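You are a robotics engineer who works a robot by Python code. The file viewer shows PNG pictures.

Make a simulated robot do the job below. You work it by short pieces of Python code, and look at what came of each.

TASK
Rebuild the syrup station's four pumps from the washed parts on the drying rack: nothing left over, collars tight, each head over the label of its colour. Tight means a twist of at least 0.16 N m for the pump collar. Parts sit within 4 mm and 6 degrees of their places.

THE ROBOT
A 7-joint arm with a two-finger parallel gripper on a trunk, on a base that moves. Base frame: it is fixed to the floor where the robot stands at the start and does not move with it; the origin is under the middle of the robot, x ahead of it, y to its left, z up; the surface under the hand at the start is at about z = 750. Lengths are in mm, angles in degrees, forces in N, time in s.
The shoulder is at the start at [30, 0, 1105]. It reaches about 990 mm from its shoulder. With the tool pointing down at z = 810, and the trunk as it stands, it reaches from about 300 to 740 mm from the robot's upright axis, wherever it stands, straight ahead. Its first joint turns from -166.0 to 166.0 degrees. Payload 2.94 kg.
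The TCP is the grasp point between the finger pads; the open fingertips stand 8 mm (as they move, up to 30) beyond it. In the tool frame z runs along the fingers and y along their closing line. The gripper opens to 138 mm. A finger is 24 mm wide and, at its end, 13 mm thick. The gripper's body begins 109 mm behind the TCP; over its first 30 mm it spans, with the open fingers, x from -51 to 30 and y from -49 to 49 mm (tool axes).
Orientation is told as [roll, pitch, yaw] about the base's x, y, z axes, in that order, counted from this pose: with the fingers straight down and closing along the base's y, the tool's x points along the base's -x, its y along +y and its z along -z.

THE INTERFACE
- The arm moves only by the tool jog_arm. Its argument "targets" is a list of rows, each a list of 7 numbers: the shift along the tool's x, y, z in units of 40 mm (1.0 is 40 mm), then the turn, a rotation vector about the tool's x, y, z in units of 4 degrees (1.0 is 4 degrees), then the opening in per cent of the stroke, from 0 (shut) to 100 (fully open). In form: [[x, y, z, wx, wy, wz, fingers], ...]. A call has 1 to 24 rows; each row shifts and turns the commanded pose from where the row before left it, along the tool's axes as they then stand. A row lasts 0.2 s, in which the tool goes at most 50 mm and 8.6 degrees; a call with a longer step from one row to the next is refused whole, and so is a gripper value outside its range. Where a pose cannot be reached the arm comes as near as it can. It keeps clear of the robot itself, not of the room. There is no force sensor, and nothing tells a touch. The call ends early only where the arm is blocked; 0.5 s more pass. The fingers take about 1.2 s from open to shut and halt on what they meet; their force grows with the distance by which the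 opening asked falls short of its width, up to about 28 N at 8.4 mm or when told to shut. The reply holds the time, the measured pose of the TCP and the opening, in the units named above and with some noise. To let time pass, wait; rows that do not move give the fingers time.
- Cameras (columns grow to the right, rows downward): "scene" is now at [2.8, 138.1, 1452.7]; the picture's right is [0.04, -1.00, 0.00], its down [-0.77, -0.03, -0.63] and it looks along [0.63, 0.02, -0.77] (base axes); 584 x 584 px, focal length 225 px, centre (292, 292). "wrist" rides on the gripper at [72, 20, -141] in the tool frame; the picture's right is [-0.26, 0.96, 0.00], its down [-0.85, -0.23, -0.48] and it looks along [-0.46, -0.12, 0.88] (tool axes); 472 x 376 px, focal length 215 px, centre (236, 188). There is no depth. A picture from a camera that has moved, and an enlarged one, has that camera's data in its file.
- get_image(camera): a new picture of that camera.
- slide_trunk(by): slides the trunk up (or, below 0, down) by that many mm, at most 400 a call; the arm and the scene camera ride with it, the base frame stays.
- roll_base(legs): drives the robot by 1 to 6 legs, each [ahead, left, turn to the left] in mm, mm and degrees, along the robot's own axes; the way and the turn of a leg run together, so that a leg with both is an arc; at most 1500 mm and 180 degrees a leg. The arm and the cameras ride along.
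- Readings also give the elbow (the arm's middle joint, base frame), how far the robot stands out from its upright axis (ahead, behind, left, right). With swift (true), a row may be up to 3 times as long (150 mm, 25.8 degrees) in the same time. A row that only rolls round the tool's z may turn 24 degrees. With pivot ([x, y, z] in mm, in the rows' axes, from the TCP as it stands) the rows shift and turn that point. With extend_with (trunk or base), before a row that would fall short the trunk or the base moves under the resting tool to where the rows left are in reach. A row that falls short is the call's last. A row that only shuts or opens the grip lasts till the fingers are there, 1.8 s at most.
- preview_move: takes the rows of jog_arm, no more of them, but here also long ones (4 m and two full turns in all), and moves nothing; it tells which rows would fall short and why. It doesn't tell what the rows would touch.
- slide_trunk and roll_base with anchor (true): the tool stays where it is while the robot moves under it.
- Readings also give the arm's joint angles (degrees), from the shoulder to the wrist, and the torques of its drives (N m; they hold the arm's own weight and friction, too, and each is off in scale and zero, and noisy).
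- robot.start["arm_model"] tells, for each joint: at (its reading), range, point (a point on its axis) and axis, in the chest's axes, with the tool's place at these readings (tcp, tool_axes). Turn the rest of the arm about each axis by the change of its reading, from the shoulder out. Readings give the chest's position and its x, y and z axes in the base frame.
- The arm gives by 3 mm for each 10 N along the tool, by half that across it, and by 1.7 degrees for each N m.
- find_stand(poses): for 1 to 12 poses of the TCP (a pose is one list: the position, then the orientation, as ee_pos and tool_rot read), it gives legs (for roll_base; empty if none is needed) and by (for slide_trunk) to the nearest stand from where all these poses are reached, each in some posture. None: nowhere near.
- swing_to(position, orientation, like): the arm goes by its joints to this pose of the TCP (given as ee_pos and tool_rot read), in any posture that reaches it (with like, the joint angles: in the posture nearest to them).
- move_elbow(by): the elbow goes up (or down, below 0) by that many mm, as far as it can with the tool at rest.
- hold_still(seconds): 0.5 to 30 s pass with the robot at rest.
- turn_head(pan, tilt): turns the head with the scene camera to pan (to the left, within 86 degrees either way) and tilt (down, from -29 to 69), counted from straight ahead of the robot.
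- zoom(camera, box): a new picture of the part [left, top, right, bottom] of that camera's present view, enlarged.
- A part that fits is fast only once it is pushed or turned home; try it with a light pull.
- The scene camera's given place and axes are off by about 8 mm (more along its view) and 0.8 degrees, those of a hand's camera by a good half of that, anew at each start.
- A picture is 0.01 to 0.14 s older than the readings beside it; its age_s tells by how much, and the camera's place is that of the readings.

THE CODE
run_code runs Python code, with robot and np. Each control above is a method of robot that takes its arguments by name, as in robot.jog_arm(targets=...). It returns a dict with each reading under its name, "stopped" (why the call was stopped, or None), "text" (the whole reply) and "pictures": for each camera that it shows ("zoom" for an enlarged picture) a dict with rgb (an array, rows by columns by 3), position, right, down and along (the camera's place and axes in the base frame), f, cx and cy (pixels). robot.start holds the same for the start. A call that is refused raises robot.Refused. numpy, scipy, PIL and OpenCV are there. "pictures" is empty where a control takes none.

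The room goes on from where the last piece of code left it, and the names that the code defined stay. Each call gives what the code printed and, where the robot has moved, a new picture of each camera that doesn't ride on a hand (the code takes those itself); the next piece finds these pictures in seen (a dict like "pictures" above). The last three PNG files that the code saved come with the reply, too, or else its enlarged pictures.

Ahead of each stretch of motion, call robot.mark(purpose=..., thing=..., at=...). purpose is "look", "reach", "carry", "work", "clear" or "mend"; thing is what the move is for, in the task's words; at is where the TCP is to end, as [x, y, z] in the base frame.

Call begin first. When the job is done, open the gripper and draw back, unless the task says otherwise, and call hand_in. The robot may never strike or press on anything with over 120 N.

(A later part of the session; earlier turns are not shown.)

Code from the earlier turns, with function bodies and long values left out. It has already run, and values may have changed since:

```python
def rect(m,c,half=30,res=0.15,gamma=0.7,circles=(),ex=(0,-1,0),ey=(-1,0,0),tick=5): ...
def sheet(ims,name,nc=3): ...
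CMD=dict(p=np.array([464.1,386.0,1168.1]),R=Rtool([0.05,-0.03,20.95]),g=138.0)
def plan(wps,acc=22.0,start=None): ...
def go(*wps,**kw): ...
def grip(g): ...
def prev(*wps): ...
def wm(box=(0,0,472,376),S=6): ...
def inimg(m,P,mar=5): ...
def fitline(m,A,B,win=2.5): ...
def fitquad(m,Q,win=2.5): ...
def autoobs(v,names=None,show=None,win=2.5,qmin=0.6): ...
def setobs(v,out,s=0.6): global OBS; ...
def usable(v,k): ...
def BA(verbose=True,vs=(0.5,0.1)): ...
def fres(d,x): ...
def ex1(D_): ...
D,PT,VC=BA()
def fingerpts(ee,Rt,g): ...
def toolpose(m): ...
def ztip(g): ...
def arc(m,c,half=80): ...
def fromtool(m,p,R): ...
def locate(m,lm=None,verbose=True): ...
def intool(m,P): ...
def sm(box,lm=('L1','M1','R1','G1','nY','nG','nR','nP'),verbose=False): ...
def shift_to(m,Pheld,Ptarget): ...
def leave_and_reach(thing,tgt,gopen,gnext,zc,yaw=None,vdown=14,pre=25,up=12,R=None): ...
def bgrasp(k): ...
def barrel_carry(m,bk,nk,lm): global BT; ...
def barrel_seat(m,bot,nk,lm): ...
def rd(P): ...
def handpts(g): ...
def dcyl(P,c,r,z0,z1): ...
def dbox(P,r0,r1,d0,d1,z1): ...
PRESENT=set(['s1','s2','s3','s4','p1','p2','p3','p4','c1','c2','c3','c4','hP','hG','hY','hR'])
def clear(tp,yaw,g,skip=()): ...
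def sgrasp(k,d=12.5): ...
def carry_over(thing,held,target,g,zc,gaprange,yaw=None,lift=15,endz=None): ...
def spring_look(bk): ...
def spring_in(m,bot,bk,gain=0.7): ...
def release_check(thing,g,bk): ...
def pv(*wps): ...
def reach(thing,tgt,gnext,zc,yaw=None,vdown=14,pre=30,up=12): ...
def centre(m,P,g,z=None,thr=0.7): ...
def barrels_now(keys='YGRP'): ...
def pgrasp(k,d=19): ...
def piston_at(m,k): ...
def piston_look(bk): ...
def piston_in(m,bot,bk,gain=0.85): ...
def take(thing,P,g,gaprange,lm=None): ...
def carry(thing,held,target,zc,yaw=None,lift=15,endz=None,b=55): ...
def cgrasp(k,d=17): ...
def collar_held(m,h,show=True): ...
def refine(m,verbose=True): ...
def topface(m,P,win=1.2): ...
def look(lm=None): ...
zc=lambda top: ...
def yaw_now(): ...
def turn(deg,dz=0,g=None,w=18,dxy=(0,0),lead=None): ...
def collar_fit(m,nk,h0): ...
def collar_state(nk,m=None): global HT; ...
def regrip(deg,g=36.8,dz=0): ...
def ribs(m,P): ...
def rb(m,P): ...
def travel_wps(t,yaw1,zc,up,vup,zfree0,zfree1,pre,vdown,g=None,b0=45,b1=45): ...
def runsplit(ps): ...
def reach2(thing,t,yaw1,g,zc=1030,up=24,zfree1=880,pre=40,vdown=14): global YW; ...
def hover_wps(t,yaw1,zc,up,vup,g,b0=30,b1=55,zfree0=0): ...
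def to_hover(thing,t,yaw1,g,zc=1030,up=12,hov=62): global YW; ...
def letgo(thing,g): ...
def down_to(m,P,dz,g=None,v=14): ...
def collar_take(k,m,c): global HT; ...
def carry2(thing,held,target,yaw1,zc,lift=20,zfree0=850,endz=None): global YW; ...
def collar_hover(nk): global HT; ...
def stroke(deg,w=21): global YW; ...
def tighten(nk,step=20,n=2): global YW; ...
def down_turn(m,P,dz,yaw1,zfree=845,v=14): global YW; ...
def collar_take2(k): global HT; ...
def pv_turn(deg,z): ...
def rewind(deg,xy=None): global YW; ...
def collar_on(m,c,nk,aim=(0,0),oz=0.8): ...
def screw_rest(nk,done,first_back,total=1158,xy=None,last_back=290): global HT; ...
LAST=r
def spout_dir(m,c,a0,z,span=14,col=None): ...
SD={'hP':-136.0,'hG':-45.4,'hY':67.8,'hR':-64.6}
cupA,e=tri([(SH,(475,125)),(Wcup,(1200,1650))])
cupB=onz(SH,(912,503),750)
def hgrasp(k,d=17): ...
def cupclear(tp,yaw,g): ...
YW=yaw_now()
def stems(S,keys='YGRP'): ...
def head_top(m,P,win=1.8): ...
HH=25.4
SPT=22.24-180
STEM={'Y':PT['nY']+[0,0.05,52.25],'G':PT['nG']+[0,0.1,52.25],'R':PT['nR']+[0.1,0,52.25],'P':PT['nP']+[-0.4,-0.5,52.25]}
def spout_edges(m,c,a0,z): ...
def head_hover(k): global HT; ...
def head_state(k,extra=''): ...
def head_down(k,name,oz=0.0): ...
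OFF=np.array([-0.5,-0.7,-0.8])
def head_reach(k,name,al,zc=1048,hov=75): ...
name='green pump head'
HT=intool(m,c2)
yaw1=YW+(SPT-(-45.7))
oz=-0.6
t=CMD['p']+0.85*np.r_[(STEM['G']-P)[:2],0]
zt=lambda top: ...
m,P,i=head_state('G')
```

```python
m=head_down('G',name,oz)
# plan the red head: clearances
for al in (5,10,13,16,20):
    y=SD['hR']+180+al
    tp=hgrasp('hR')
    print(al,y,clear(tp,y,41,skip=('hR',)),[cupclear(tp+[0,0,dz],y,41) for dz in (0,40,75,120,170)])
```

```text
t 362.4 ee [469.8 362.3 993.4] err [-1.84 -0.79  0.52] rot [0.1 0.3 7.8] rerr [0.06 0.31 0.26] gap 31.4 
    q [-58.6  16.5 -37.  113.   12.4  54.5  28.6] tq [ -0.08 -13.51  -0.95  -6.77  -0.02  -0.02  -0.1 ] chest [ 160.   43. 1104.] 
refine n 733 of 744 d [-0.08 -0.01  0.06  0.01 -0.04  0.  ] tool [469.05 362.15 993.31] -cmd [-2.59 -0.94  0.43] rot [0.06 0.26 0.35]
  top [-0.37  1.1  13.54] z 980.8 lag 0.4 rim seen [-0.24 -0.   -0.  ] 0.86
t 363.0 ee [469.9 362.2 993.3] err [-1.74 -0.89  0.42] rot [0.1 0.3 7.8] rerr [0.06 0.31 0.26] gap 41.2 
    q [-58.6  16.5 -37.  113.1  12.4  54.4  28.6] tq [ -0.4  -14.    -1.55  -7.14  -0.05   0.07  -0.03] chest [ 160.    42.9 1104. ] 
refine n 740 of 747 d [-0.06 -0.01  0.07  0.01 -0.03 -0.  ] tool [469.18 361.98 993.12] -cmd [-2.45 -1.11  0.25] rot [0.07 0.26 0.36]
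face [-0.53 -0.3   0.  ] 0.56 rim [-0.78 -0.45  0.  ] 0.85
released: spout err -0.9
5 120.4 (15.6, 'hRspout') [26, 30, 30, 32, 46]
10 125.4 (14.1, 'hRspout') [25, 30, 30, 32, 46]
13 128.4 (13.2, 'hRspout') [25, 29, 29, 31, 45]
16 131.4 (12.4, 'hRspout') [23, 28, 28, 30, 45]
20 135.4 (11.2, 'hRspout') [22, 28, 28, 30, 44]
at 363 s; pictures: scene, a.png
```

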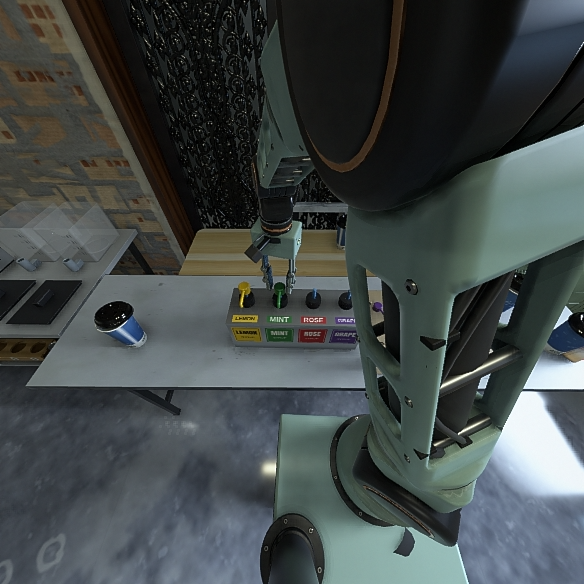

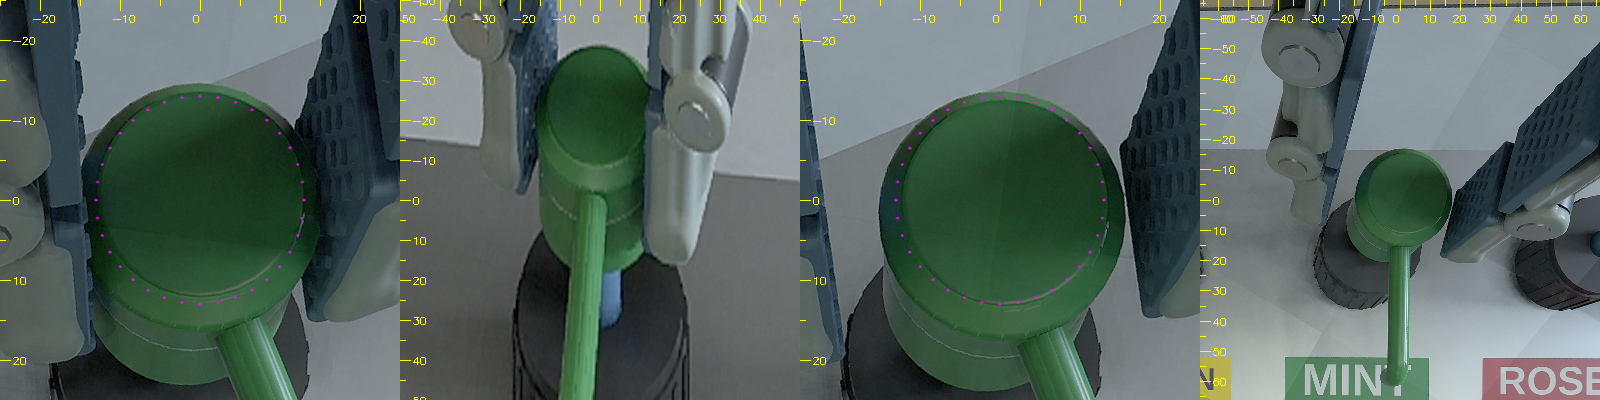

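```python
for al in (-15,-10,-5,0,5):
    y=SD['hR']+180+al
    tp=hgrasp('hR')
    print(al,y,clear(tp,y,41,skip=('hR',)),[cupclear(tp+[0,0,dz],y,41) for dz in (0,40,75,120,170)])
al=0; y=SD['hR']+180+al; tg=hgrasp('hR')-OFF
w_=hover_wps(tg+[0,0,185],y,1048,26,22,41,b1=55)
w_[-1]['b']=10; w_.append(dict(p=tg+[0,0,75],v=36))
ps=plan(w_)
def yawof(R): return np.degrees(np.arctan2(-R[1,0],-R[0,0]))
for p,R,g in ps: print(p.round(0),round(yawof(R),1),cupclear(p,yawof(R),g),clear(p,yawof(R),g))
pv(*w_)
print(cupA,cupB)
```

```text
-15 100.4 (12.6, 'hRspout') [17, 28, 28, 30, 44]
-10 105.4 (14.1, 'hRspout') [21, 28, 28, 30, 44]
-5 110.4 (15.6, 'hRspout') [23, 28, 28, 30, 44]
0 115.4 (17.0, 'hRspout') [25, 29, 29, 31, 45]
5 120.4 (15.6, 'hRspout') [26, 30, 30, 32, 46]
[ 472.  363. 1008.] 7.5 488 (-2.5, 'nG')
[ 473.  362. 1032.] 10.0 491 (20.5, 'nG')
[ 491.  338. 1048.] 17.8 464 (36.4, 'nG')
[ 518.  305. 1048.] 24.9 424 (40.0, 'nG')
[ 544.  271. 1048.] 32.1 384 (48.4, 'nR')
[ 570.  238. 1048.] 39.2 346 (51.0, 'nR')
[ 596.  204. 1048.] 46.4 309 (52.1, 'nP')
[ 623.  171. 1048.] 53.5 272 (54.6, 'nP')
[ 649.  137. 1048.] 60.6 237 (77.7, 'nP')
[ 675.  104. 1048.] 67.8 204 (110.1, 'nP')
[ 701.   70. 1048.] 74.9 174 (146.4, 'nP')
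[ 728.   37. 1048.] 82.1 148 (177.4, 'station')
[ 754.    3. 1048.] 89.2 129 (212.7, 'station')
[ 780.  -30. 1048.] 96.5 116 (237.8, 'hR')
[ 800.  -55. 1038.] 104.2 102 (227.6, 'hR')
[ 807.  -64. 1007.] 110.6 74 (196.7, 'hR')
[807. -64. 972.] 115.4 49 (161.9, 'hR')
[807. -64. 937.] 115.4 37 (127.1, 'hR')
[807. -64. 903.] 115.4 31 (92.7, 'hR')
[807. -64. 878.] 115.4 29 (68.3, 'hR')
[807. -64. 868.] 115.4 29 (58.2, 'hR')
every row is in reach
[916.52   1.41 899.25] [ 861.16 -324.87  750.  ]
at 363 s; pictures: scene
```

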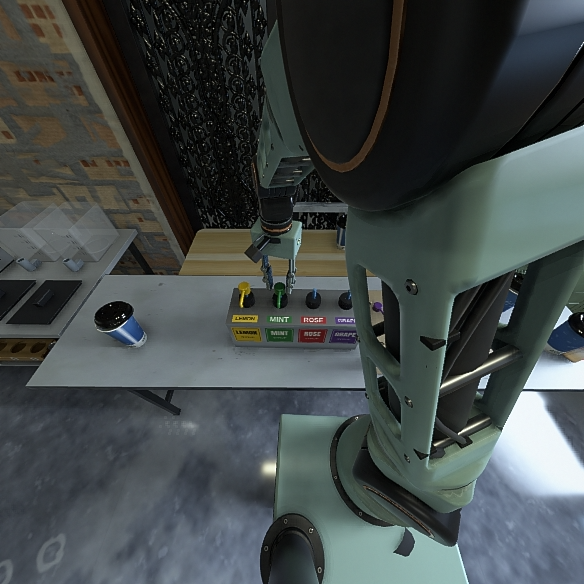

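```python
name='red pump head'
robot.mark(purpose='reach',thing=name,at=[float(a) for a in tg]); go(*w_); YW=y; print('elbow',LAST['elbow'])
k='hR'
m=locate(wm(),['G1']); c,q,c2,q2=head_top(m,PT[k],2.5); c,q,c2,q2=head_top(m,c2,1.2); print(c2-PT[k],spout_edges(m,c2,SD[k],773.5))
sheet([rect(m,c2,22,0.1,circles=[(c2,13)]),rect(m,c2-[0,0,6.1],66,0.3)],'a.png')
from PIL import Image
Image.fromarray(robot.get_image(camera='wrist')['pictures']['wrist']['rgb']).resize((944,752)).save('w.png')
```

```text
t 367.6 ee [805.2 -64.8 865. ] err [-1.69 -0.59 -3.  ] rot [  0.1   0.  115.6] rerr [-0.04  0.09  0.2 ] gap 41.6 
    q [  19.3   56.3  -23.2   66.7   21.9   61.2 -138.3] tq [ -0.61 -27.49  -2.5   -7.24  -0.02  -0.01  -0.07] chest [ 159.5   43.4 1105. ] 
elbow [502.3, 49.9, 1280.3]
locate [] rms -1.00 tool [806.26 -64.66 866.03] -cmd [-0.62 -0.45 -1.97] rot [-0.05  0.11  0.2 ]
face [-0.14 -2.32  0.  ] 0.51 rim [-0.15 -1.68  0.  ] 1.0
face [ 0.02 -0.62  0.  ] 0.59 rim [-0.    0.01  0.  ] 1.0
[-0.15 -1.67  0.  ] (np.float64(-64.50000000000001), np.float64(3.3600000000000003))
at 368 s; pictures: scene, a.png, w.png
```

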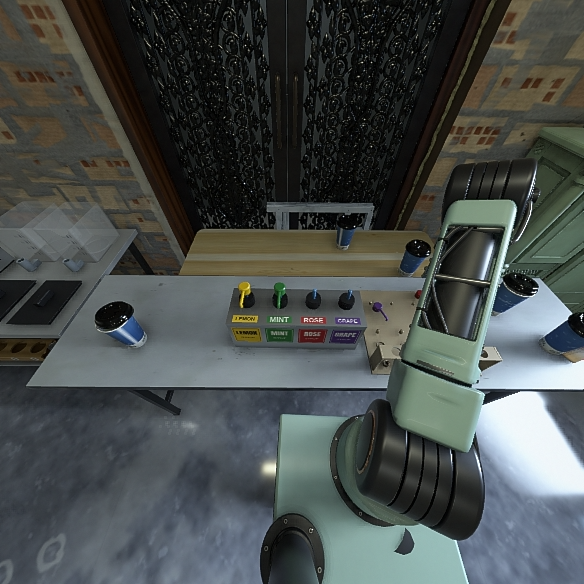

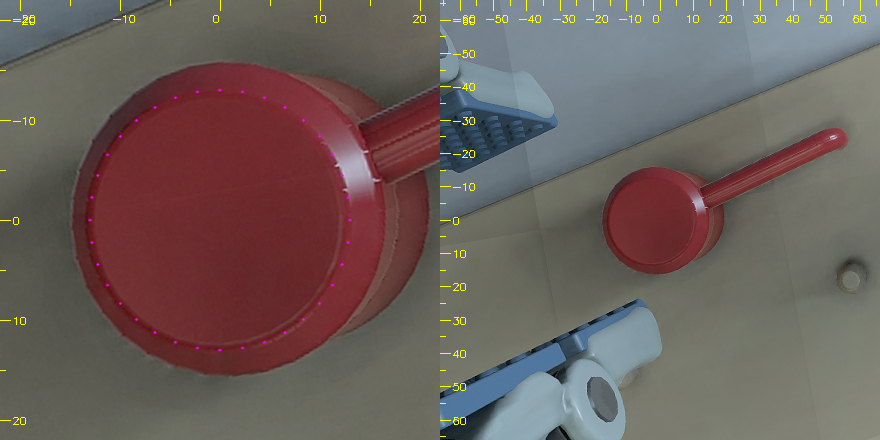

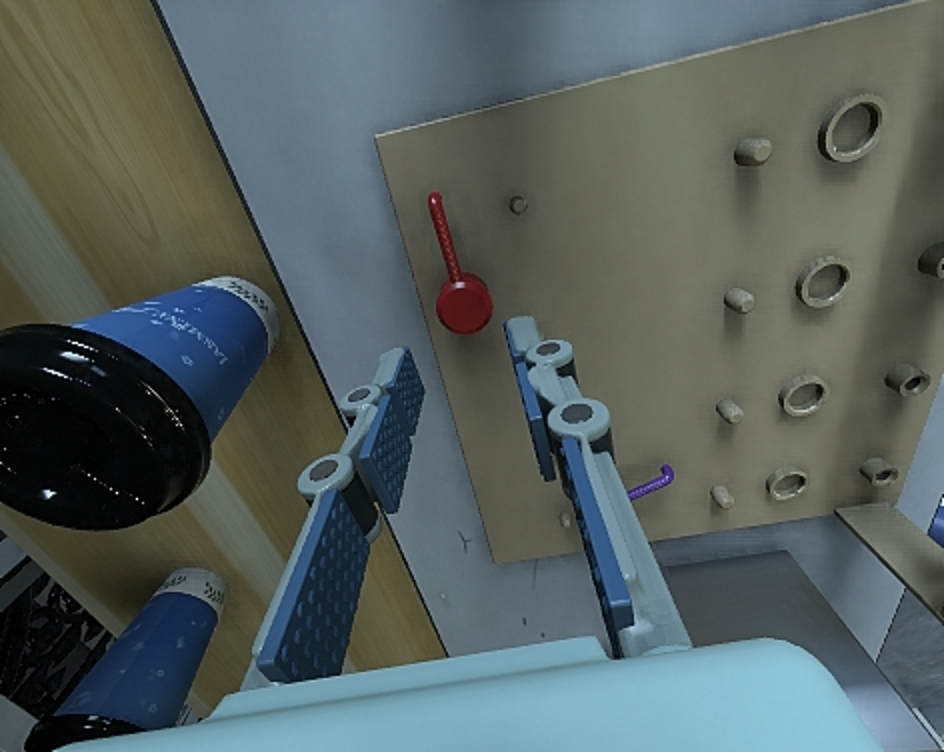

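```python
c=c2.copy()
robot.mark(purpose='reach',thing=name,at=list(c+[0,0,12.6]))
down_to(m,c,13.0); r=grip(20); print(LAST['finger_gap'])
m=locate(wm(),['G1']); P=np.array([m['tp'][0],m['tp'][1],779.6]); c,q,c2,q2=head_top(m,P); c,q,c2,q2=head_top(m,c2,1.2); HT=intool(m,c2); print('HT',HT, intool(m,c))
print(spout_edges(m,c2,SD['hR'],773.5))
sheet([rect(m,c2,22,0.1,circles=[(c2,13)]),rect(m,c2-[0,0,6.1],66,0.3)],'a.png')
```

```text
t 369.0 ee [804.9 -65.5 793.6] err [-1.96  0.64 -0.97] rot [  0.1   0.  115.6] rerr [-0.04  0.09  0.2 ] gap 41.6 
    q [  20.7   62.6  -20.6   66.7   22.5   54.6 -138.7] tq [ -0.39 -26.56  -2.24  -6.43  -0.05  -0.01  -0.08] chest [ 159.4   43.4 1105. ] 
t 369.8 ee [804.8 -65.5 793.4] err [-2.06  0.64 -1.17] rot [  0.1  -0.1 115.6] rerr [0.05 0.13 0.2 ] gap 31.8 
    q [  20.8   62.6  -20.6   66.7   22.5   54.6 -138.7] tq [ -0.48 -27.49  -2.28  -6.8   -0.05   0.    -0.06] chest [ 159.4   43.3 1105. ] 
31.8
locate [] rms -1.00 tool [805.81 -65.81 793.31] -cmd [-1.05  0.33 -1.26] rot [0.   0.16 0.16]
face [ 0.73 -1.62  0.  ] 0.56 rim [ 0.51 -1.64  0.  ] 0.56
face [0.22 0.02 0.  ] 0.54 rim [-0.    0.01  0.  ] 0.57
HT [ 1.7   0.21 13.71] [ 1.79  0.   13.71]
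(np.float64(-64.40000000000002), np.float64(3.3600000000000003))
at 370 s; pictures: scene, a.png
```

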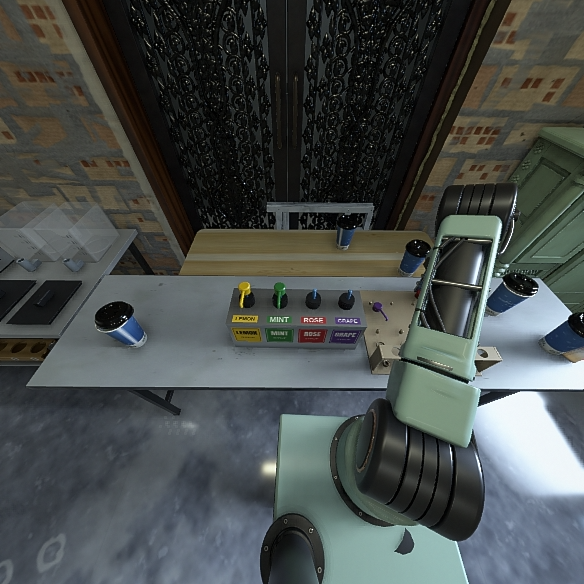

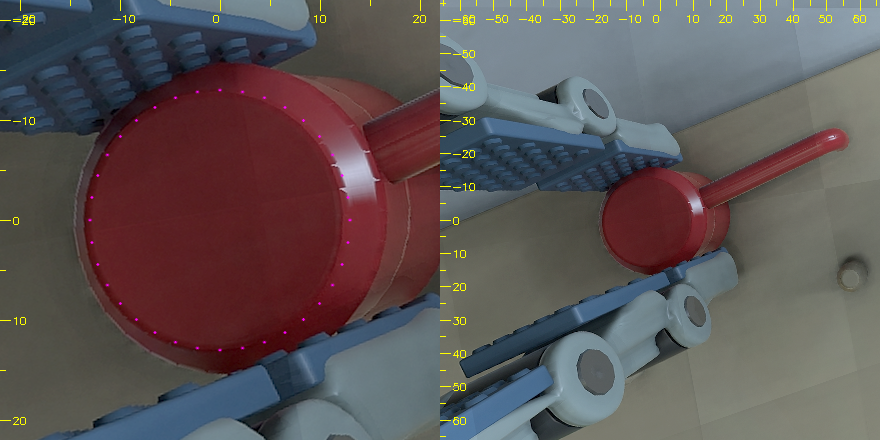

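```python
PRESENT.discard('hR'); yaw1=YW+(SPT-(-64.5))+0.2; print(yaw1)
OFFS=np.array([-1.8,-2.0,-0.6])
carry2(name,HT,STEM['R']+[0,0,HH+5],yaw1,1048,zfree0=945,endz=993)
m,P,c2,a=head_hover('R')
```

```text
22.340000000000014
rows 21
every row is in reach
t 374.4 ee [ 507.1  273.  1010.5] err [-0.44 -1.7  -1.51] rot [ 0.1  0.1 22.5] rerr [0.05 0.13 0.16] gap 31.8 
    q [-50.2   9.9 -40.1 117.5   8.1  55.1   4.3] tq [ -0.55 -11.97  -0.94  -7.1   -0.15   0.01   0.03] chest [ 161.    42.  1106.4] 
elbow [239.1, 129.8, 1456.3]
refine n 709 of 733 d [-0.01 -0.09  0.03  0.04 -0.01  0.  ] tool [ 507.21  273.3  1010.93] -cmd [-0.33 -1.4  -1.08] rot [0.19 0.1  0.33]
face [0.63 0.05 0.  ] 0.58 rim [0.21 0.08 0.  ] 0.82
top-stem [ 1.45  0.64 29.92] rim [ 1.66  0.72 29.92] spout err 0.6 hw 3.4
at 374 s; pictures: scene, a.png
```

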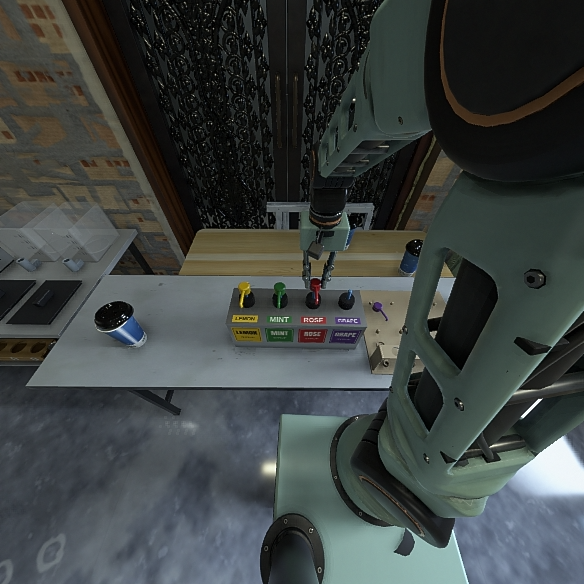

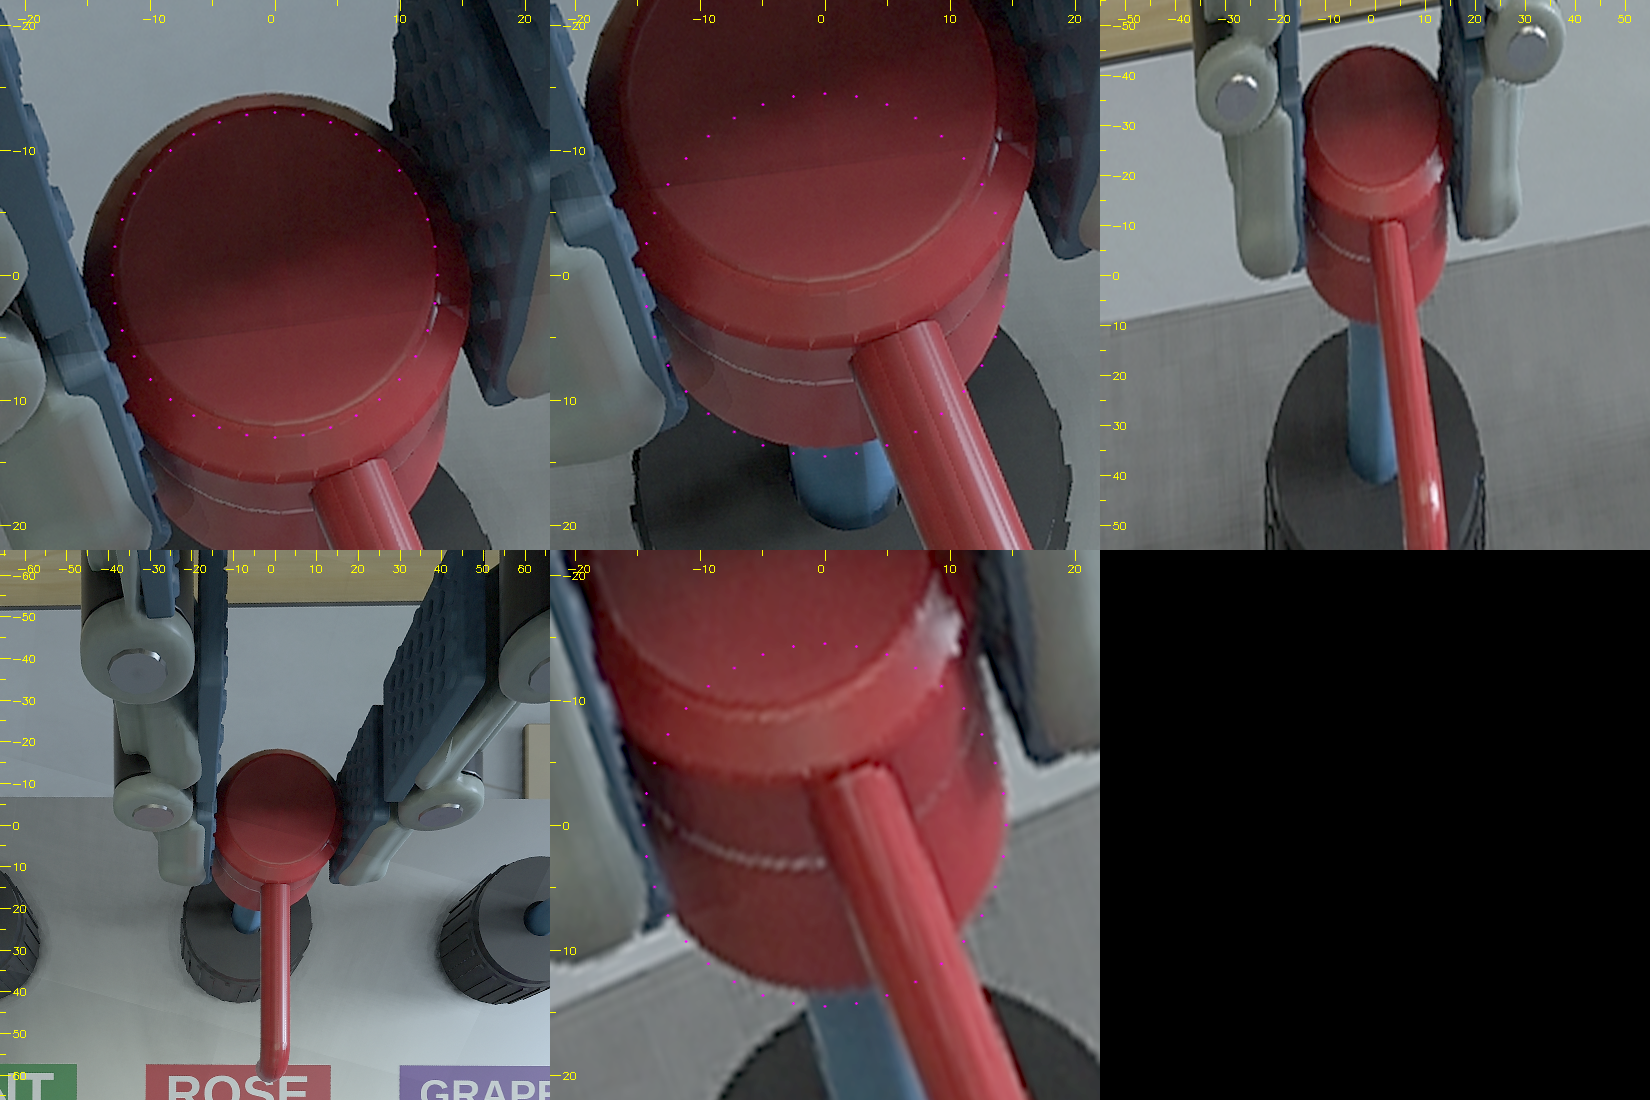

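```python
oz=-0.7
t=CMD['p']+0.7*np.r_[(STEM['R']-P)[:2],0]; zt=lambda top: top+HT[2]-oz
robot.mark(purpose='work',thing=name,at=[t[0],t[1],zt(979.5)])
go(dict(p=t+[0,0,-1.5],b=0.7,v=3),dict(p=[t[0],t[1],zt(988)],v=4),dict(p=[t[0],t[1],zt(973)],v=4))
m,P,i=head_state('R'); sheet(i,'a.png',2)
```

```text
t 376.1 ee [504.  273.3 991.6] err [-2.52 -0.95  4.19] rot [ 0.2 -0.3 22.5] rerr [ 0.3  -0.2   0.16] gap 31.8 
    q [-49.5  11.5 -39.4 119.4   9.5  51.8   3.2] tq [-0.95 -7.7   0.02 -3.04  0.11 -0.05  0.03] chest [ 159.6   41.6 1103.8] 
refine n 688 of 695 d [-0.17 -0.08  0.13  0.05 -0.1  -0.  ] tool [504.79 273.24 992.48] -cmd [-1.74 -1.01  5.07] rot [ 0.3  -0.17  0.42]
  top [-0.91  0.61 11.46] z 978.8 lag 5.1 rim seen [-0.29 -0.    0.  ] 0.89
at 376 s; pictures: scene, a.png
```

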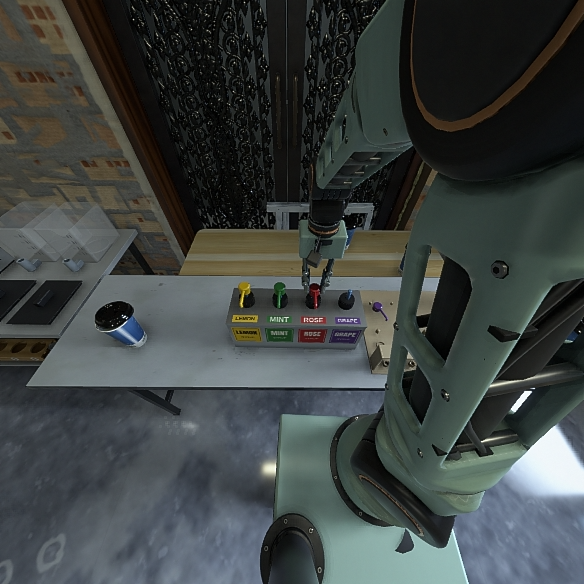

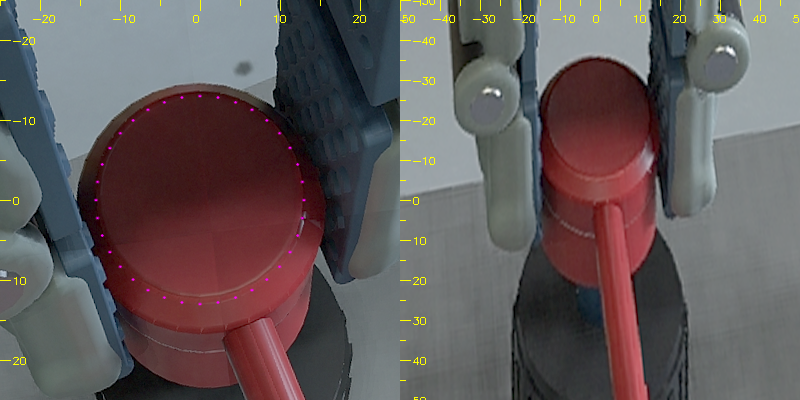

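```python
robot.mark(purpose='work',thing=name,at=[t[0],t[1],zt(996)])
go(dict(p=[t[0]+0.3,t[1]-0.3,zt(992)],v=9),dict(p=[t[0]+0.3,t[1]-0.3,zt(998)],v=4))
m,P,i=head_state('R'); sheet(i,'a.png',2)
```

```text
t 377.2 ee [ 504.7  272.7 1009.2] err [-2.12 -1.25 -3.21] rot [ 0.   0.1 22.6] rerr [-0.04  0.09  0.26] gap 31.8 
    q [-49.9   9.7 -39.4 118.    7.7  54.9   4.8] tq [ -0.03 -13.94  -1.12 -10.64   0.    -0.08  -0.16] chest [ 160.9   42.1 1105.6] 
refine n 712 of 732 d [ 0.06 -0.05 -0.02  0.02  0.03  0.  ] tool [ 504.54  272.87 1009.02] -cmd [-2.29 -1.08 -3.4 ] rot [0.04 0.22 0.4 ]
  top [-1.25  0.17 28.01] z 995.3 lag -3.4 rim seen [-0.21 -0.01 -0.  ] 0.91
at 377 s; pictures: scene, a.png
```

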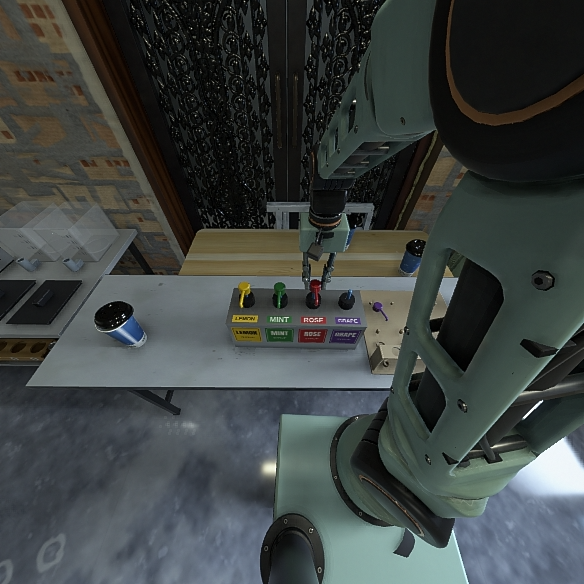

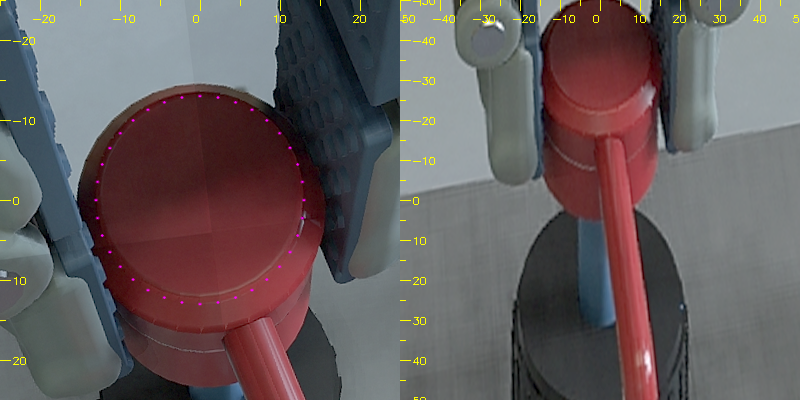

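```python
m=head_down('R',name,oz)
for al in (-5,0,5,10,15):
    y=SD['hP']+180+al
    tp=hgrasp('hP')
    print(al,y,[clear(tp+[0,0,dz],y,41,skip=('hP',)) for dz in (0,20,40,75,120)],cupclear(tp,y,41))
y=SD['hP']+180+5; tg=hgrasp('hP')-OFF
w_=hover_wps(tg+[0,0,75],y,1048,26,22,41)
for p,R,g in plan(w_): print(p.round(0),round(yawof(R),1),cupclear(p,yawof(R),g),clear(p,yawof(R),g))
```

```text
t 378.2 ee [504.5 273.9 993.3] err [-2.32 -0.05 -0.91] rot [ 0.3 -0.1 22.6] rerr [0.32 0.02 0.26] gap 31.8 
    q [-49.1  11.3 -38.9 119.3   9.1  52.2   3.5] tq [ -0.45 -11.67  -1.08  -7.22  -0.04   0.1   -0.05] chest [ 160.6   41.9 1105.8] 
refine n 687 of 698 d [-0.1  -0.04  0.08  0.02 -0.06  0.  ] tool [504.94 273.19 993.76] -cmd [-1.88 -0.76 -0.45] rot [ 0.18 -0.    0.4 ]
  top [-0.79  0.52 12.75] z 980.0 lag -0.5 rim seen [-0.25 -0.01  0.  ] 0.89
t 378.7 ee [504.5 273.8 993.3] err [-2.32 -0.15 -0.91] rot [ 0.3 -0.1 22.6] rerr [0.32 0.02 0.26] gap 41.4 
    q [-49.1  11.3 -38.9 119.3   9.1  52.3   3.5] tq [ -0.66 -12.01  -1.03  -7.01  -0.06   0.1   -0.06] chest [ 160.6   41.8 1105.8] 
refine n 692 of 701 d [-0.09 -0.06  0.08  0.03 -0.05  0.  ] tool [504.89 273.13 993.78] -cmd [-1.93 -0.82 -0.43] rot [0.19 0.01 0.4 ]
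face [-0.94  0.33  0.  ] 0.47 rim [-1.4   0.36  0.  ] 0.99
released: spout err 0.3
-5 39.0 [(10.3, 'peg0'), (16.3, 'hPspout'), (29.4, 'hPspout'), (60.7, 'station'), (63.3, 'station')] 124
0 44.0 [(12.3, 'peg0'), (17.7, 'hPspout'), (30.2, 'hPspout'), (60.4, 'station'), (63.1, 'station')] 126
5 49.0 [(14.4, 'peg0'), (16.3, 'hPspout'), (29.4, 'hPspout'), (59.4, 'station'), (62.1, 'station')] 129
10 54.0 [(14.1, 'hPspout'), (15.0, 'hPspout'), (28.7, 'hPspout'), (58.7, 'station'), (61.4, 'station')] 132
15 59.0 [(12.6, 'hPspout'), (13.6, 'hPspout'), (28.0, 'hPspout'), (58.7, 'station'), (61.3, 'station')] 136
[ 507.  274. 1010.] 22.3 406 (-1.5, 'nR')
[ 508.  272. 1034.] 23.2 410 (22.1, 'nR')
[ 531.  246. 1048.] 26.0 383 (36.4, 'nR')
[ 559.  214. 1048.] 28.4 344 (42.3, 'nR')
[ 588.  182. 1048.] 30.8 306 (48.7, 'nP')
[ 616.  150. 1048.] 33.2 269 (54.8, 'nP')
[ 644.  118. 1048.] 35.6 233 (80.4, 'nP')
[ 670.   88. 1038.] 38.4 197 (109.4, 'nP')
[ 681.   76. 1008.] 41.1 171 (105.9, 'station')
[682.  75. 973.] 43.1 159 (84.3, 'station')
[682.  75. 938.] 45.1 150 (71.4, 'station')
[682.  75. 903.] 47.0 148 (61.6, 'station')
[682.  75. 878.] 48.4 146 (61.2, 'station')
[682.  75. 868.] 49.0 142 (58.3, 'hP')
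at 379 s; pictures: scene, a.png
```

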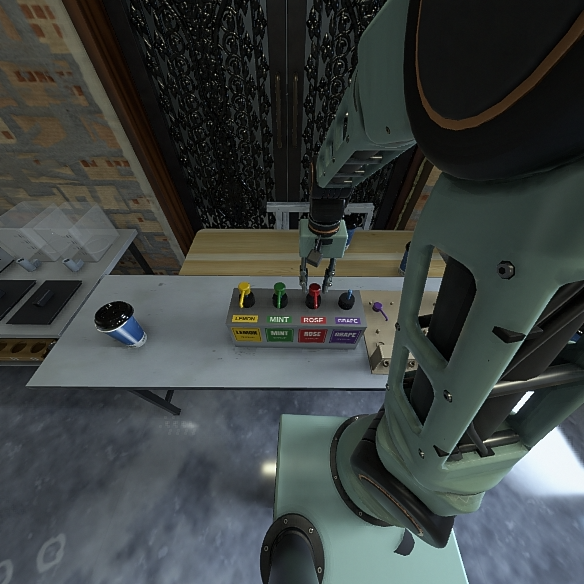

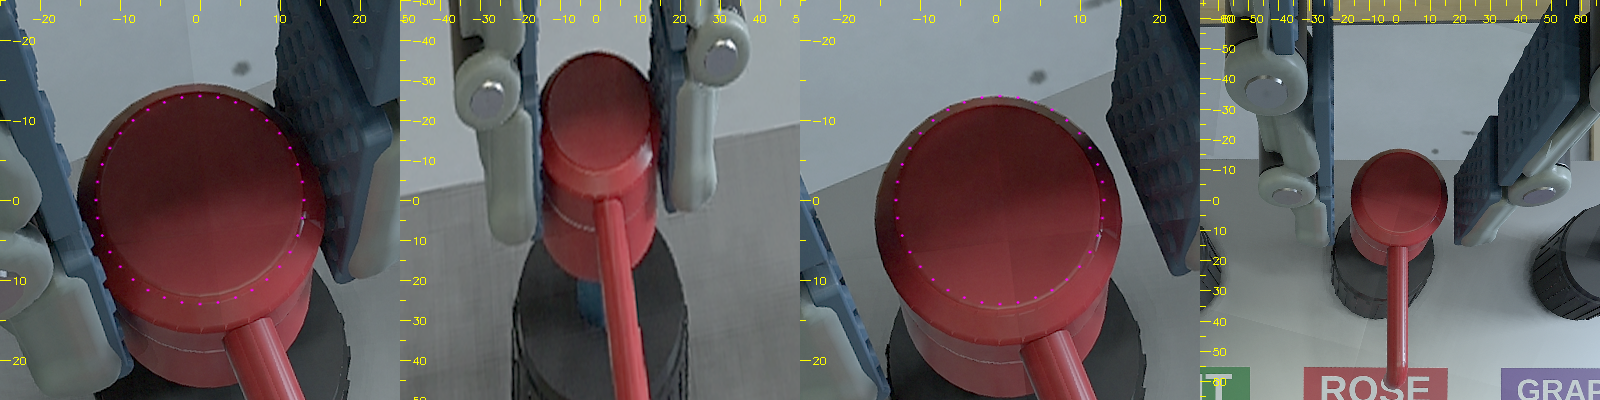

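```python
name='purple pump head'
m,c=head_reach('hP',name,5)
```

```text
rows 14
every row is in reach
t 382.0 ee [681.5  73.9 868.8] err [-0.43 -1.22  0.8 ] rot [ 0.1 -0.1 49. ] rerr [0.14 0.01 0.  ] gap 41.4 
    q [ -5.8  39.7 -32.2 103.1  28.5  45.6 -69. ] tq [ -0.72 -20.61  -2.68  -5.74   0.03   0.02  -0.04] chest [ 160.5   42.4 1104.7] 
elbow [420.6, 151.2, 1360.9]
locate [] rms -1.00 tool [681.37  74.23 867.69] -cmd [-0.56 -0.89 -0.31] rot [0.09 0.04 0.09]
face [-0.04 -0.17  0.  ] 0.56 rim [-0.34 -0.42  0.  ] 1.0
face [0.3  0.24 0.  ] 0.56 rim [-0.    0.01  0.  ] 1.0
[-0.34 -0.42  0.  ] (np.float64(-136.00000000000003), np.float64(3.5200000000000005))
at 382 s; pictures: scene, a.png
```

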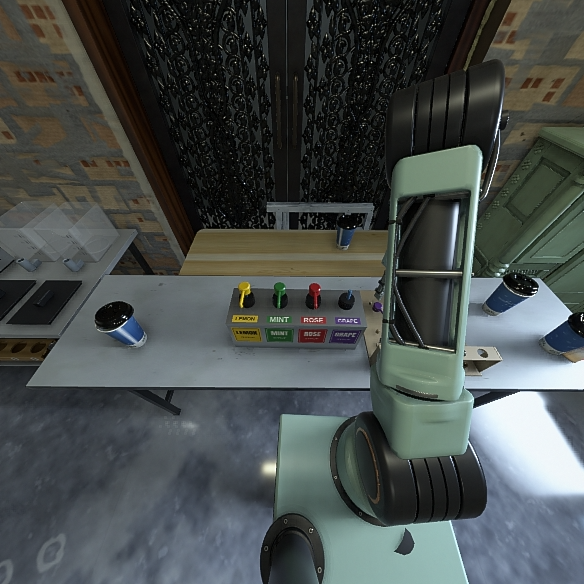

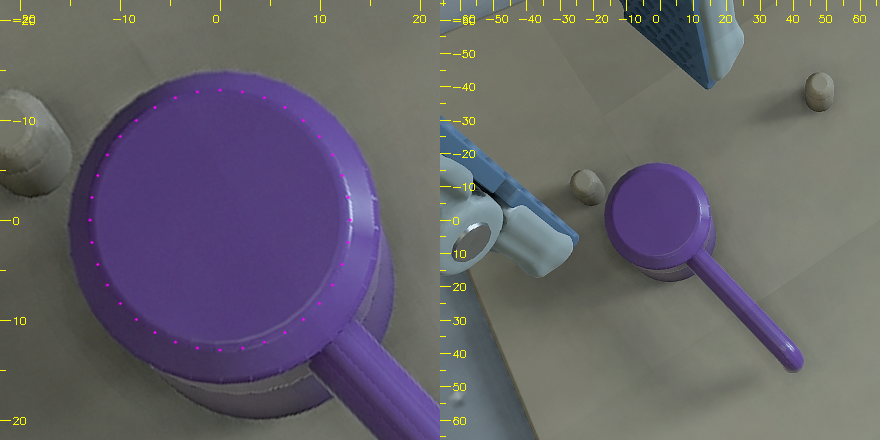

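```python
robot.mark(purpose='reach',thing=name,at=list(c+[0,0,12.6]))
down_to(m,c,12.8); r=grip(20); print(LAST['finger_gap'])
m=locate(wm(),['G1']); P=np.array([m['tp'][0],m['tp'][1],779.6]); c,q,c2,q2=head_top(m,P); c,q,c2,q2=head_top(m,c2,1.2); HT=intool(m,c2); print('HT',HT, intool(m,c))
print(spout_edges(m,c2,SD['hP'],773.5))
sheet([rect(m,c2,22,0.1,circles=[(c2,13)]),rect(m,c2-[0,0,6.1],66,0.3)],'a.png')
```

```text
t 383.4 ee [680.8  74.6 791.3] err [-0.85 -0.3  -1.41] rot [ 0.1 -0.1 49. ] rerr [0.14 0.01 0.  ] gap 41.4 
    q [ -2.7  47.8 -27.7 103.   34.4  37.9 -73.2] tq [  0.24 -20.77  -2.64  -5.03   0.04  -0.02  -0.12] chest [ 160.6   41.7 1104.7] 
t 384.2 ee [680.8  74.4 791.3] err [-0.85 -0.5  -1.41] rot [ 0.1 -0.2 49. ] rerr [ 0.22 -0.06  0.  ] gap 31.1 
    q [ -2.6  47.8 -27.7 103.   34.4  37.8 -73.2] tq [ -0.26 -21.99  -3.04  -5.01  -0.05   0.09  -0.03] chest [ 160.6   41.6 1104.7] 
31.1
locate [] rms -1.00 tool [681.14  74.32 792.08] -cmd [-0.51 -0.57 -0.63] rot [ 0.13 -0.03  0.  ]
face [-0.78 -1.11  0.  ] 0.38 rim [-1.09 -0.67  0.  ] 0.7
face [ 0.33 -0.41  0.  ] 0.37 rim [-0.  0.  0.] 0.71
HT [ 1.25  0.37 12.48] [ 1.35 -0.15 12.48]
(np.float64(-135.70000000000002), np.float64(3.4400000000000004))
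at 384 s; pictures: scene, a.png
```

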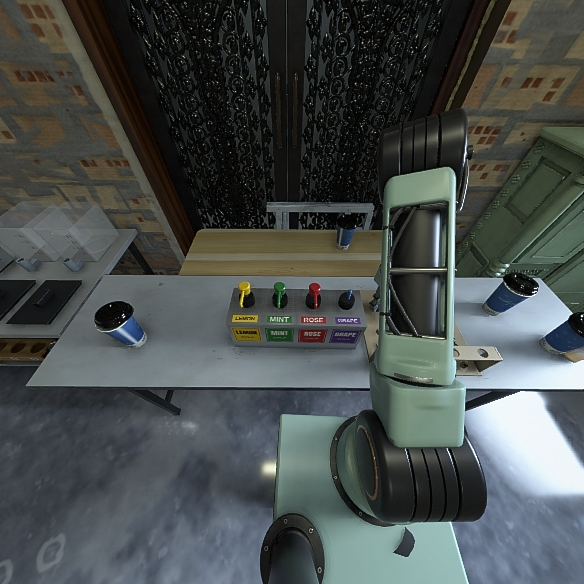

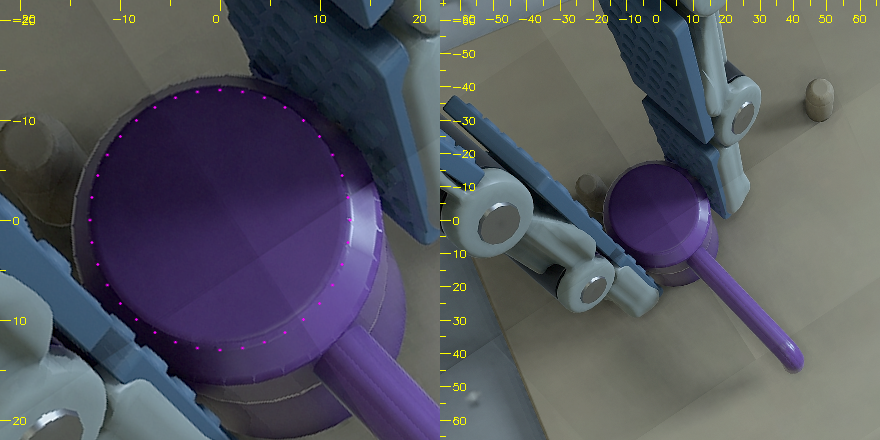

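```python
PRESENT.discard('hP'); yaw1=YW+(SPT-(-135.8)); print(yaw1)
OFFS=np.array([-1.0,-1.2,-0.7])
carry2(name,HT,STEM['P']+[0,0,HH+5],yaw1,1045,zfree0=830,endz=992)
m,P,c2,a=head_hover('P')
```

```text
27.04000000000002
rows 14
every row is in reach
t 387.6 ee [ 541.9  183.1 1011.5] err [-0.27 -1.32  0.62] rot [-0.1  0.2 27.2] rerr [-0.18  0.13  0.16] gap 31.1 
    q [-39.2   8.4 -42.9 119.3   6.8  54.9 -13.5] tq [ -0.8  -11.28  -0.55  -7.28  -0.1    0.07   0.  ] chest [ 160.8   41.5 1105.1] 
elbow [250.3, 109.2, 1458.7]
refine n 544 of 550 d [-0.08 -0.05 -0.04  0.04 -0.04  0.  ] tool [ 541.81  182.97 1011.53] -cmd [-0.36 -1.46  0.65] rot [-0.11  0.07  0.23]
face [ 0.6  -0.07  0.  ] 0.55 rim [ 0.05 -0.14  0.  ] 0.79
top-stem [ 0.63 -0.29 31.75] rim [ 0.68 -0.42 31.75] spout err -0.1 hw 3.6
at 388 s; pictures: scene, a.png
```

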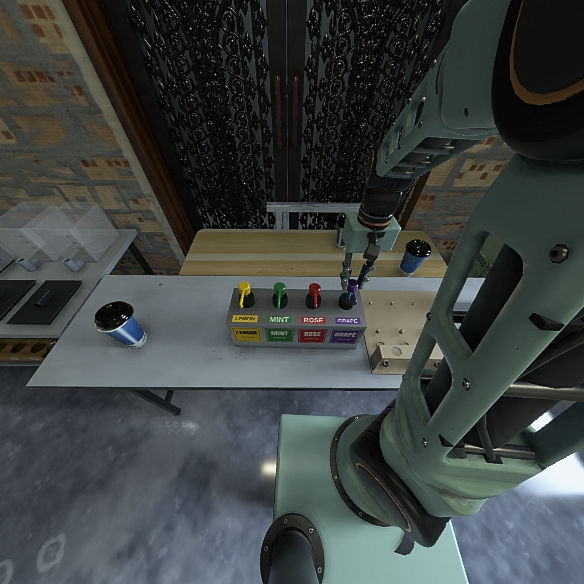

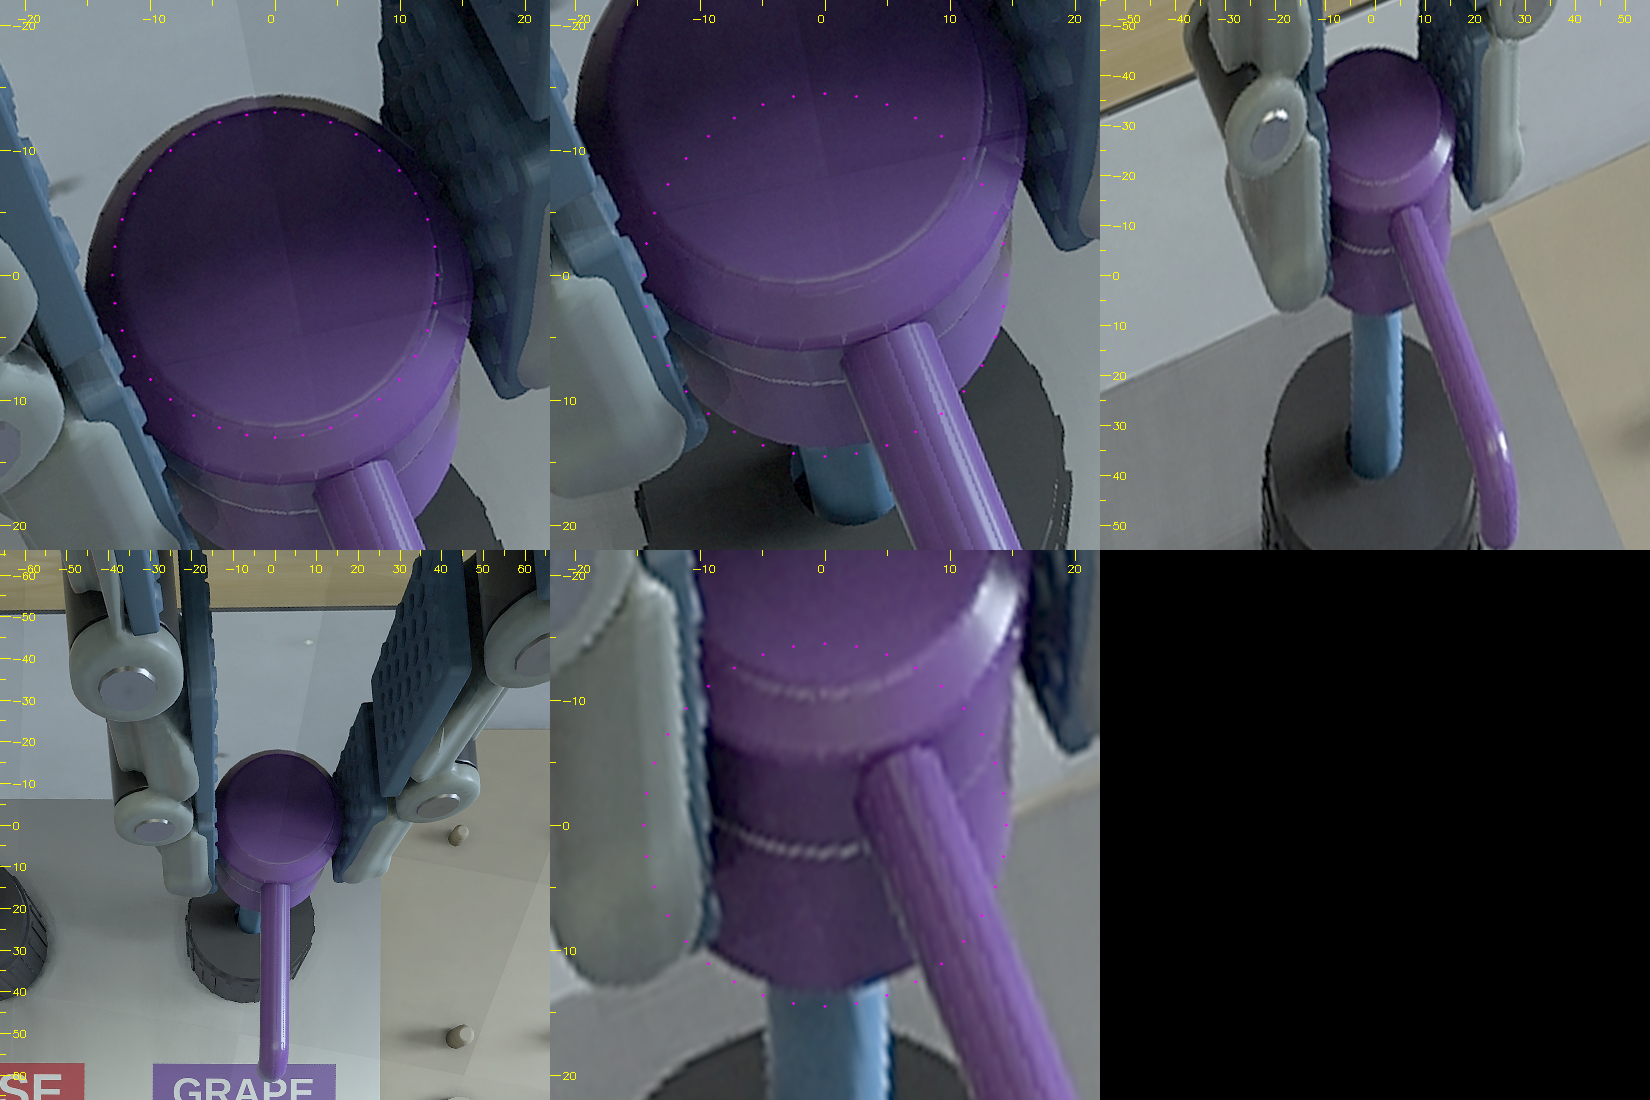

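```python
oz=-0.5
t=CMD['p']+0.3*np.r_[(STEM['P']-P)[:2],0]; zt=lambda top: top+HT[2]-oz
robot.mark(purpose='work',thing=name,at=[t[0],t[1],zt(979.5)])
go(dict(p=t+[0,0,-1.5],b=0.7,v=3),dict(p=[t[0],t[1],zt(988)],v=4),dict(p=[t[0],t[1],zt(973)],v=4))
m,P,i=head_state('P'); sheet(i,'a.png',2)
```

```text
t 389.4 ee [542.3 184.6 992.3] err [0.32 0.09 6.32] rot [-0.1  0.1 27.2] rerr [-0.13  0.04  0.16] gap 31.1 
    q [-38.   10.7 -42.  120.9   9.   51.6 -15.4] tq [-0.29 -5.95 -0.27 -3.5   0.03 -0.15  0.01] chest [ 159.    41.1 1104.9] 
refine n 533 of 552 d [-0.17 -0.04  0.05  0.05 -0.1   0.01] tool [541.41 184.08 991.62] -cmd [-0.57 -0.43  5.64] rot [-0.06 -0.07  0.3 ]
  top [ 0.26  0.83 11.84] z 979.1 lag 5.6 rim seen [-0.01 -0.14  0.  ] 0.91
at 389 s; pictures: scene, a.png
```

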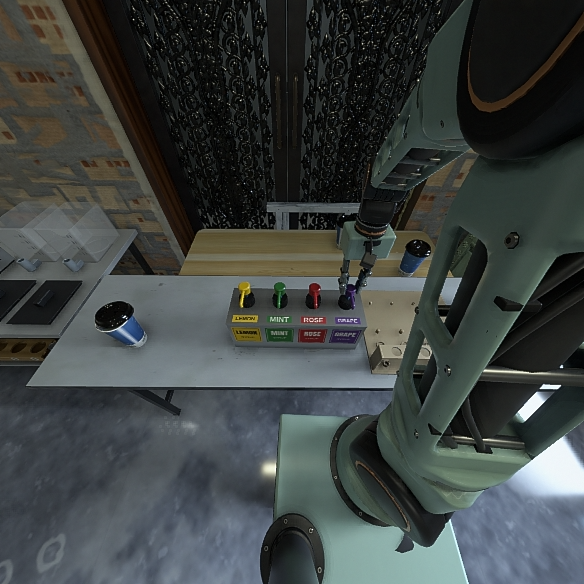

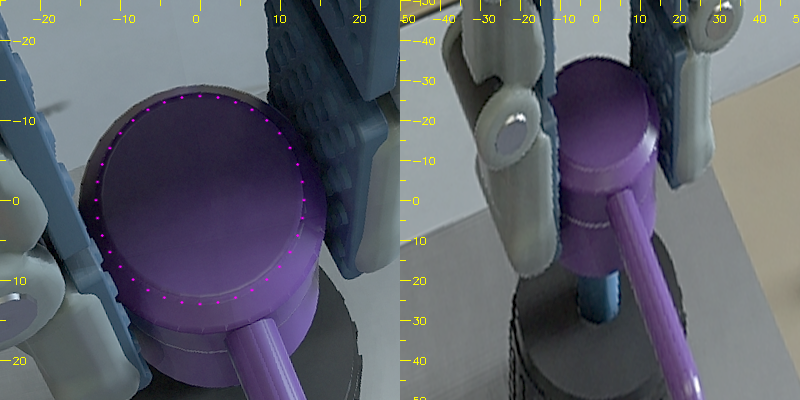

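```python
robot.mark(purpose='work',thing=name,at=[t[0],t[1],zt(996)])
go(dict(p=[t[0],t[1]-0.4,zt(992)],v=9),dict(p=[t[0],t[1]-0.4,zt(998)],v=4))
m,P,i=head_state('P'); sheet(i,'a.png',2)
```

```text
t 390.5 ee [ 539.6  182.9 1008.3] err [-2.38 -1.21 -2.68] rot [-0.1  0.2 27.2] rerr [-0.18  0.13  0.16] gap 31.1 
    q [-38.6   8.5 -42.2 119.7   6.8  54.4 -13.5] tq [ -0.29 -13.27  -0.75 -10.42  -0.01   0.    -0.15] chest [ 159.7   41.9 1105.6] 
refine n 540 of 555 d [ 0.03 -0.01 -0.17  0.03  0.01  0.01] tool [ 540.67  182.86 1007.86] -cmd [-1.31 -1.25 -3.12] rot [-0.19  0.19  0.27]
  top [-0.54 -0.41 28.08] z 995.4 lag -3.1 rim seen [ 0.04 -0.13  0.  ] 0.88
at 391 s; pictures: scene, a.png
```

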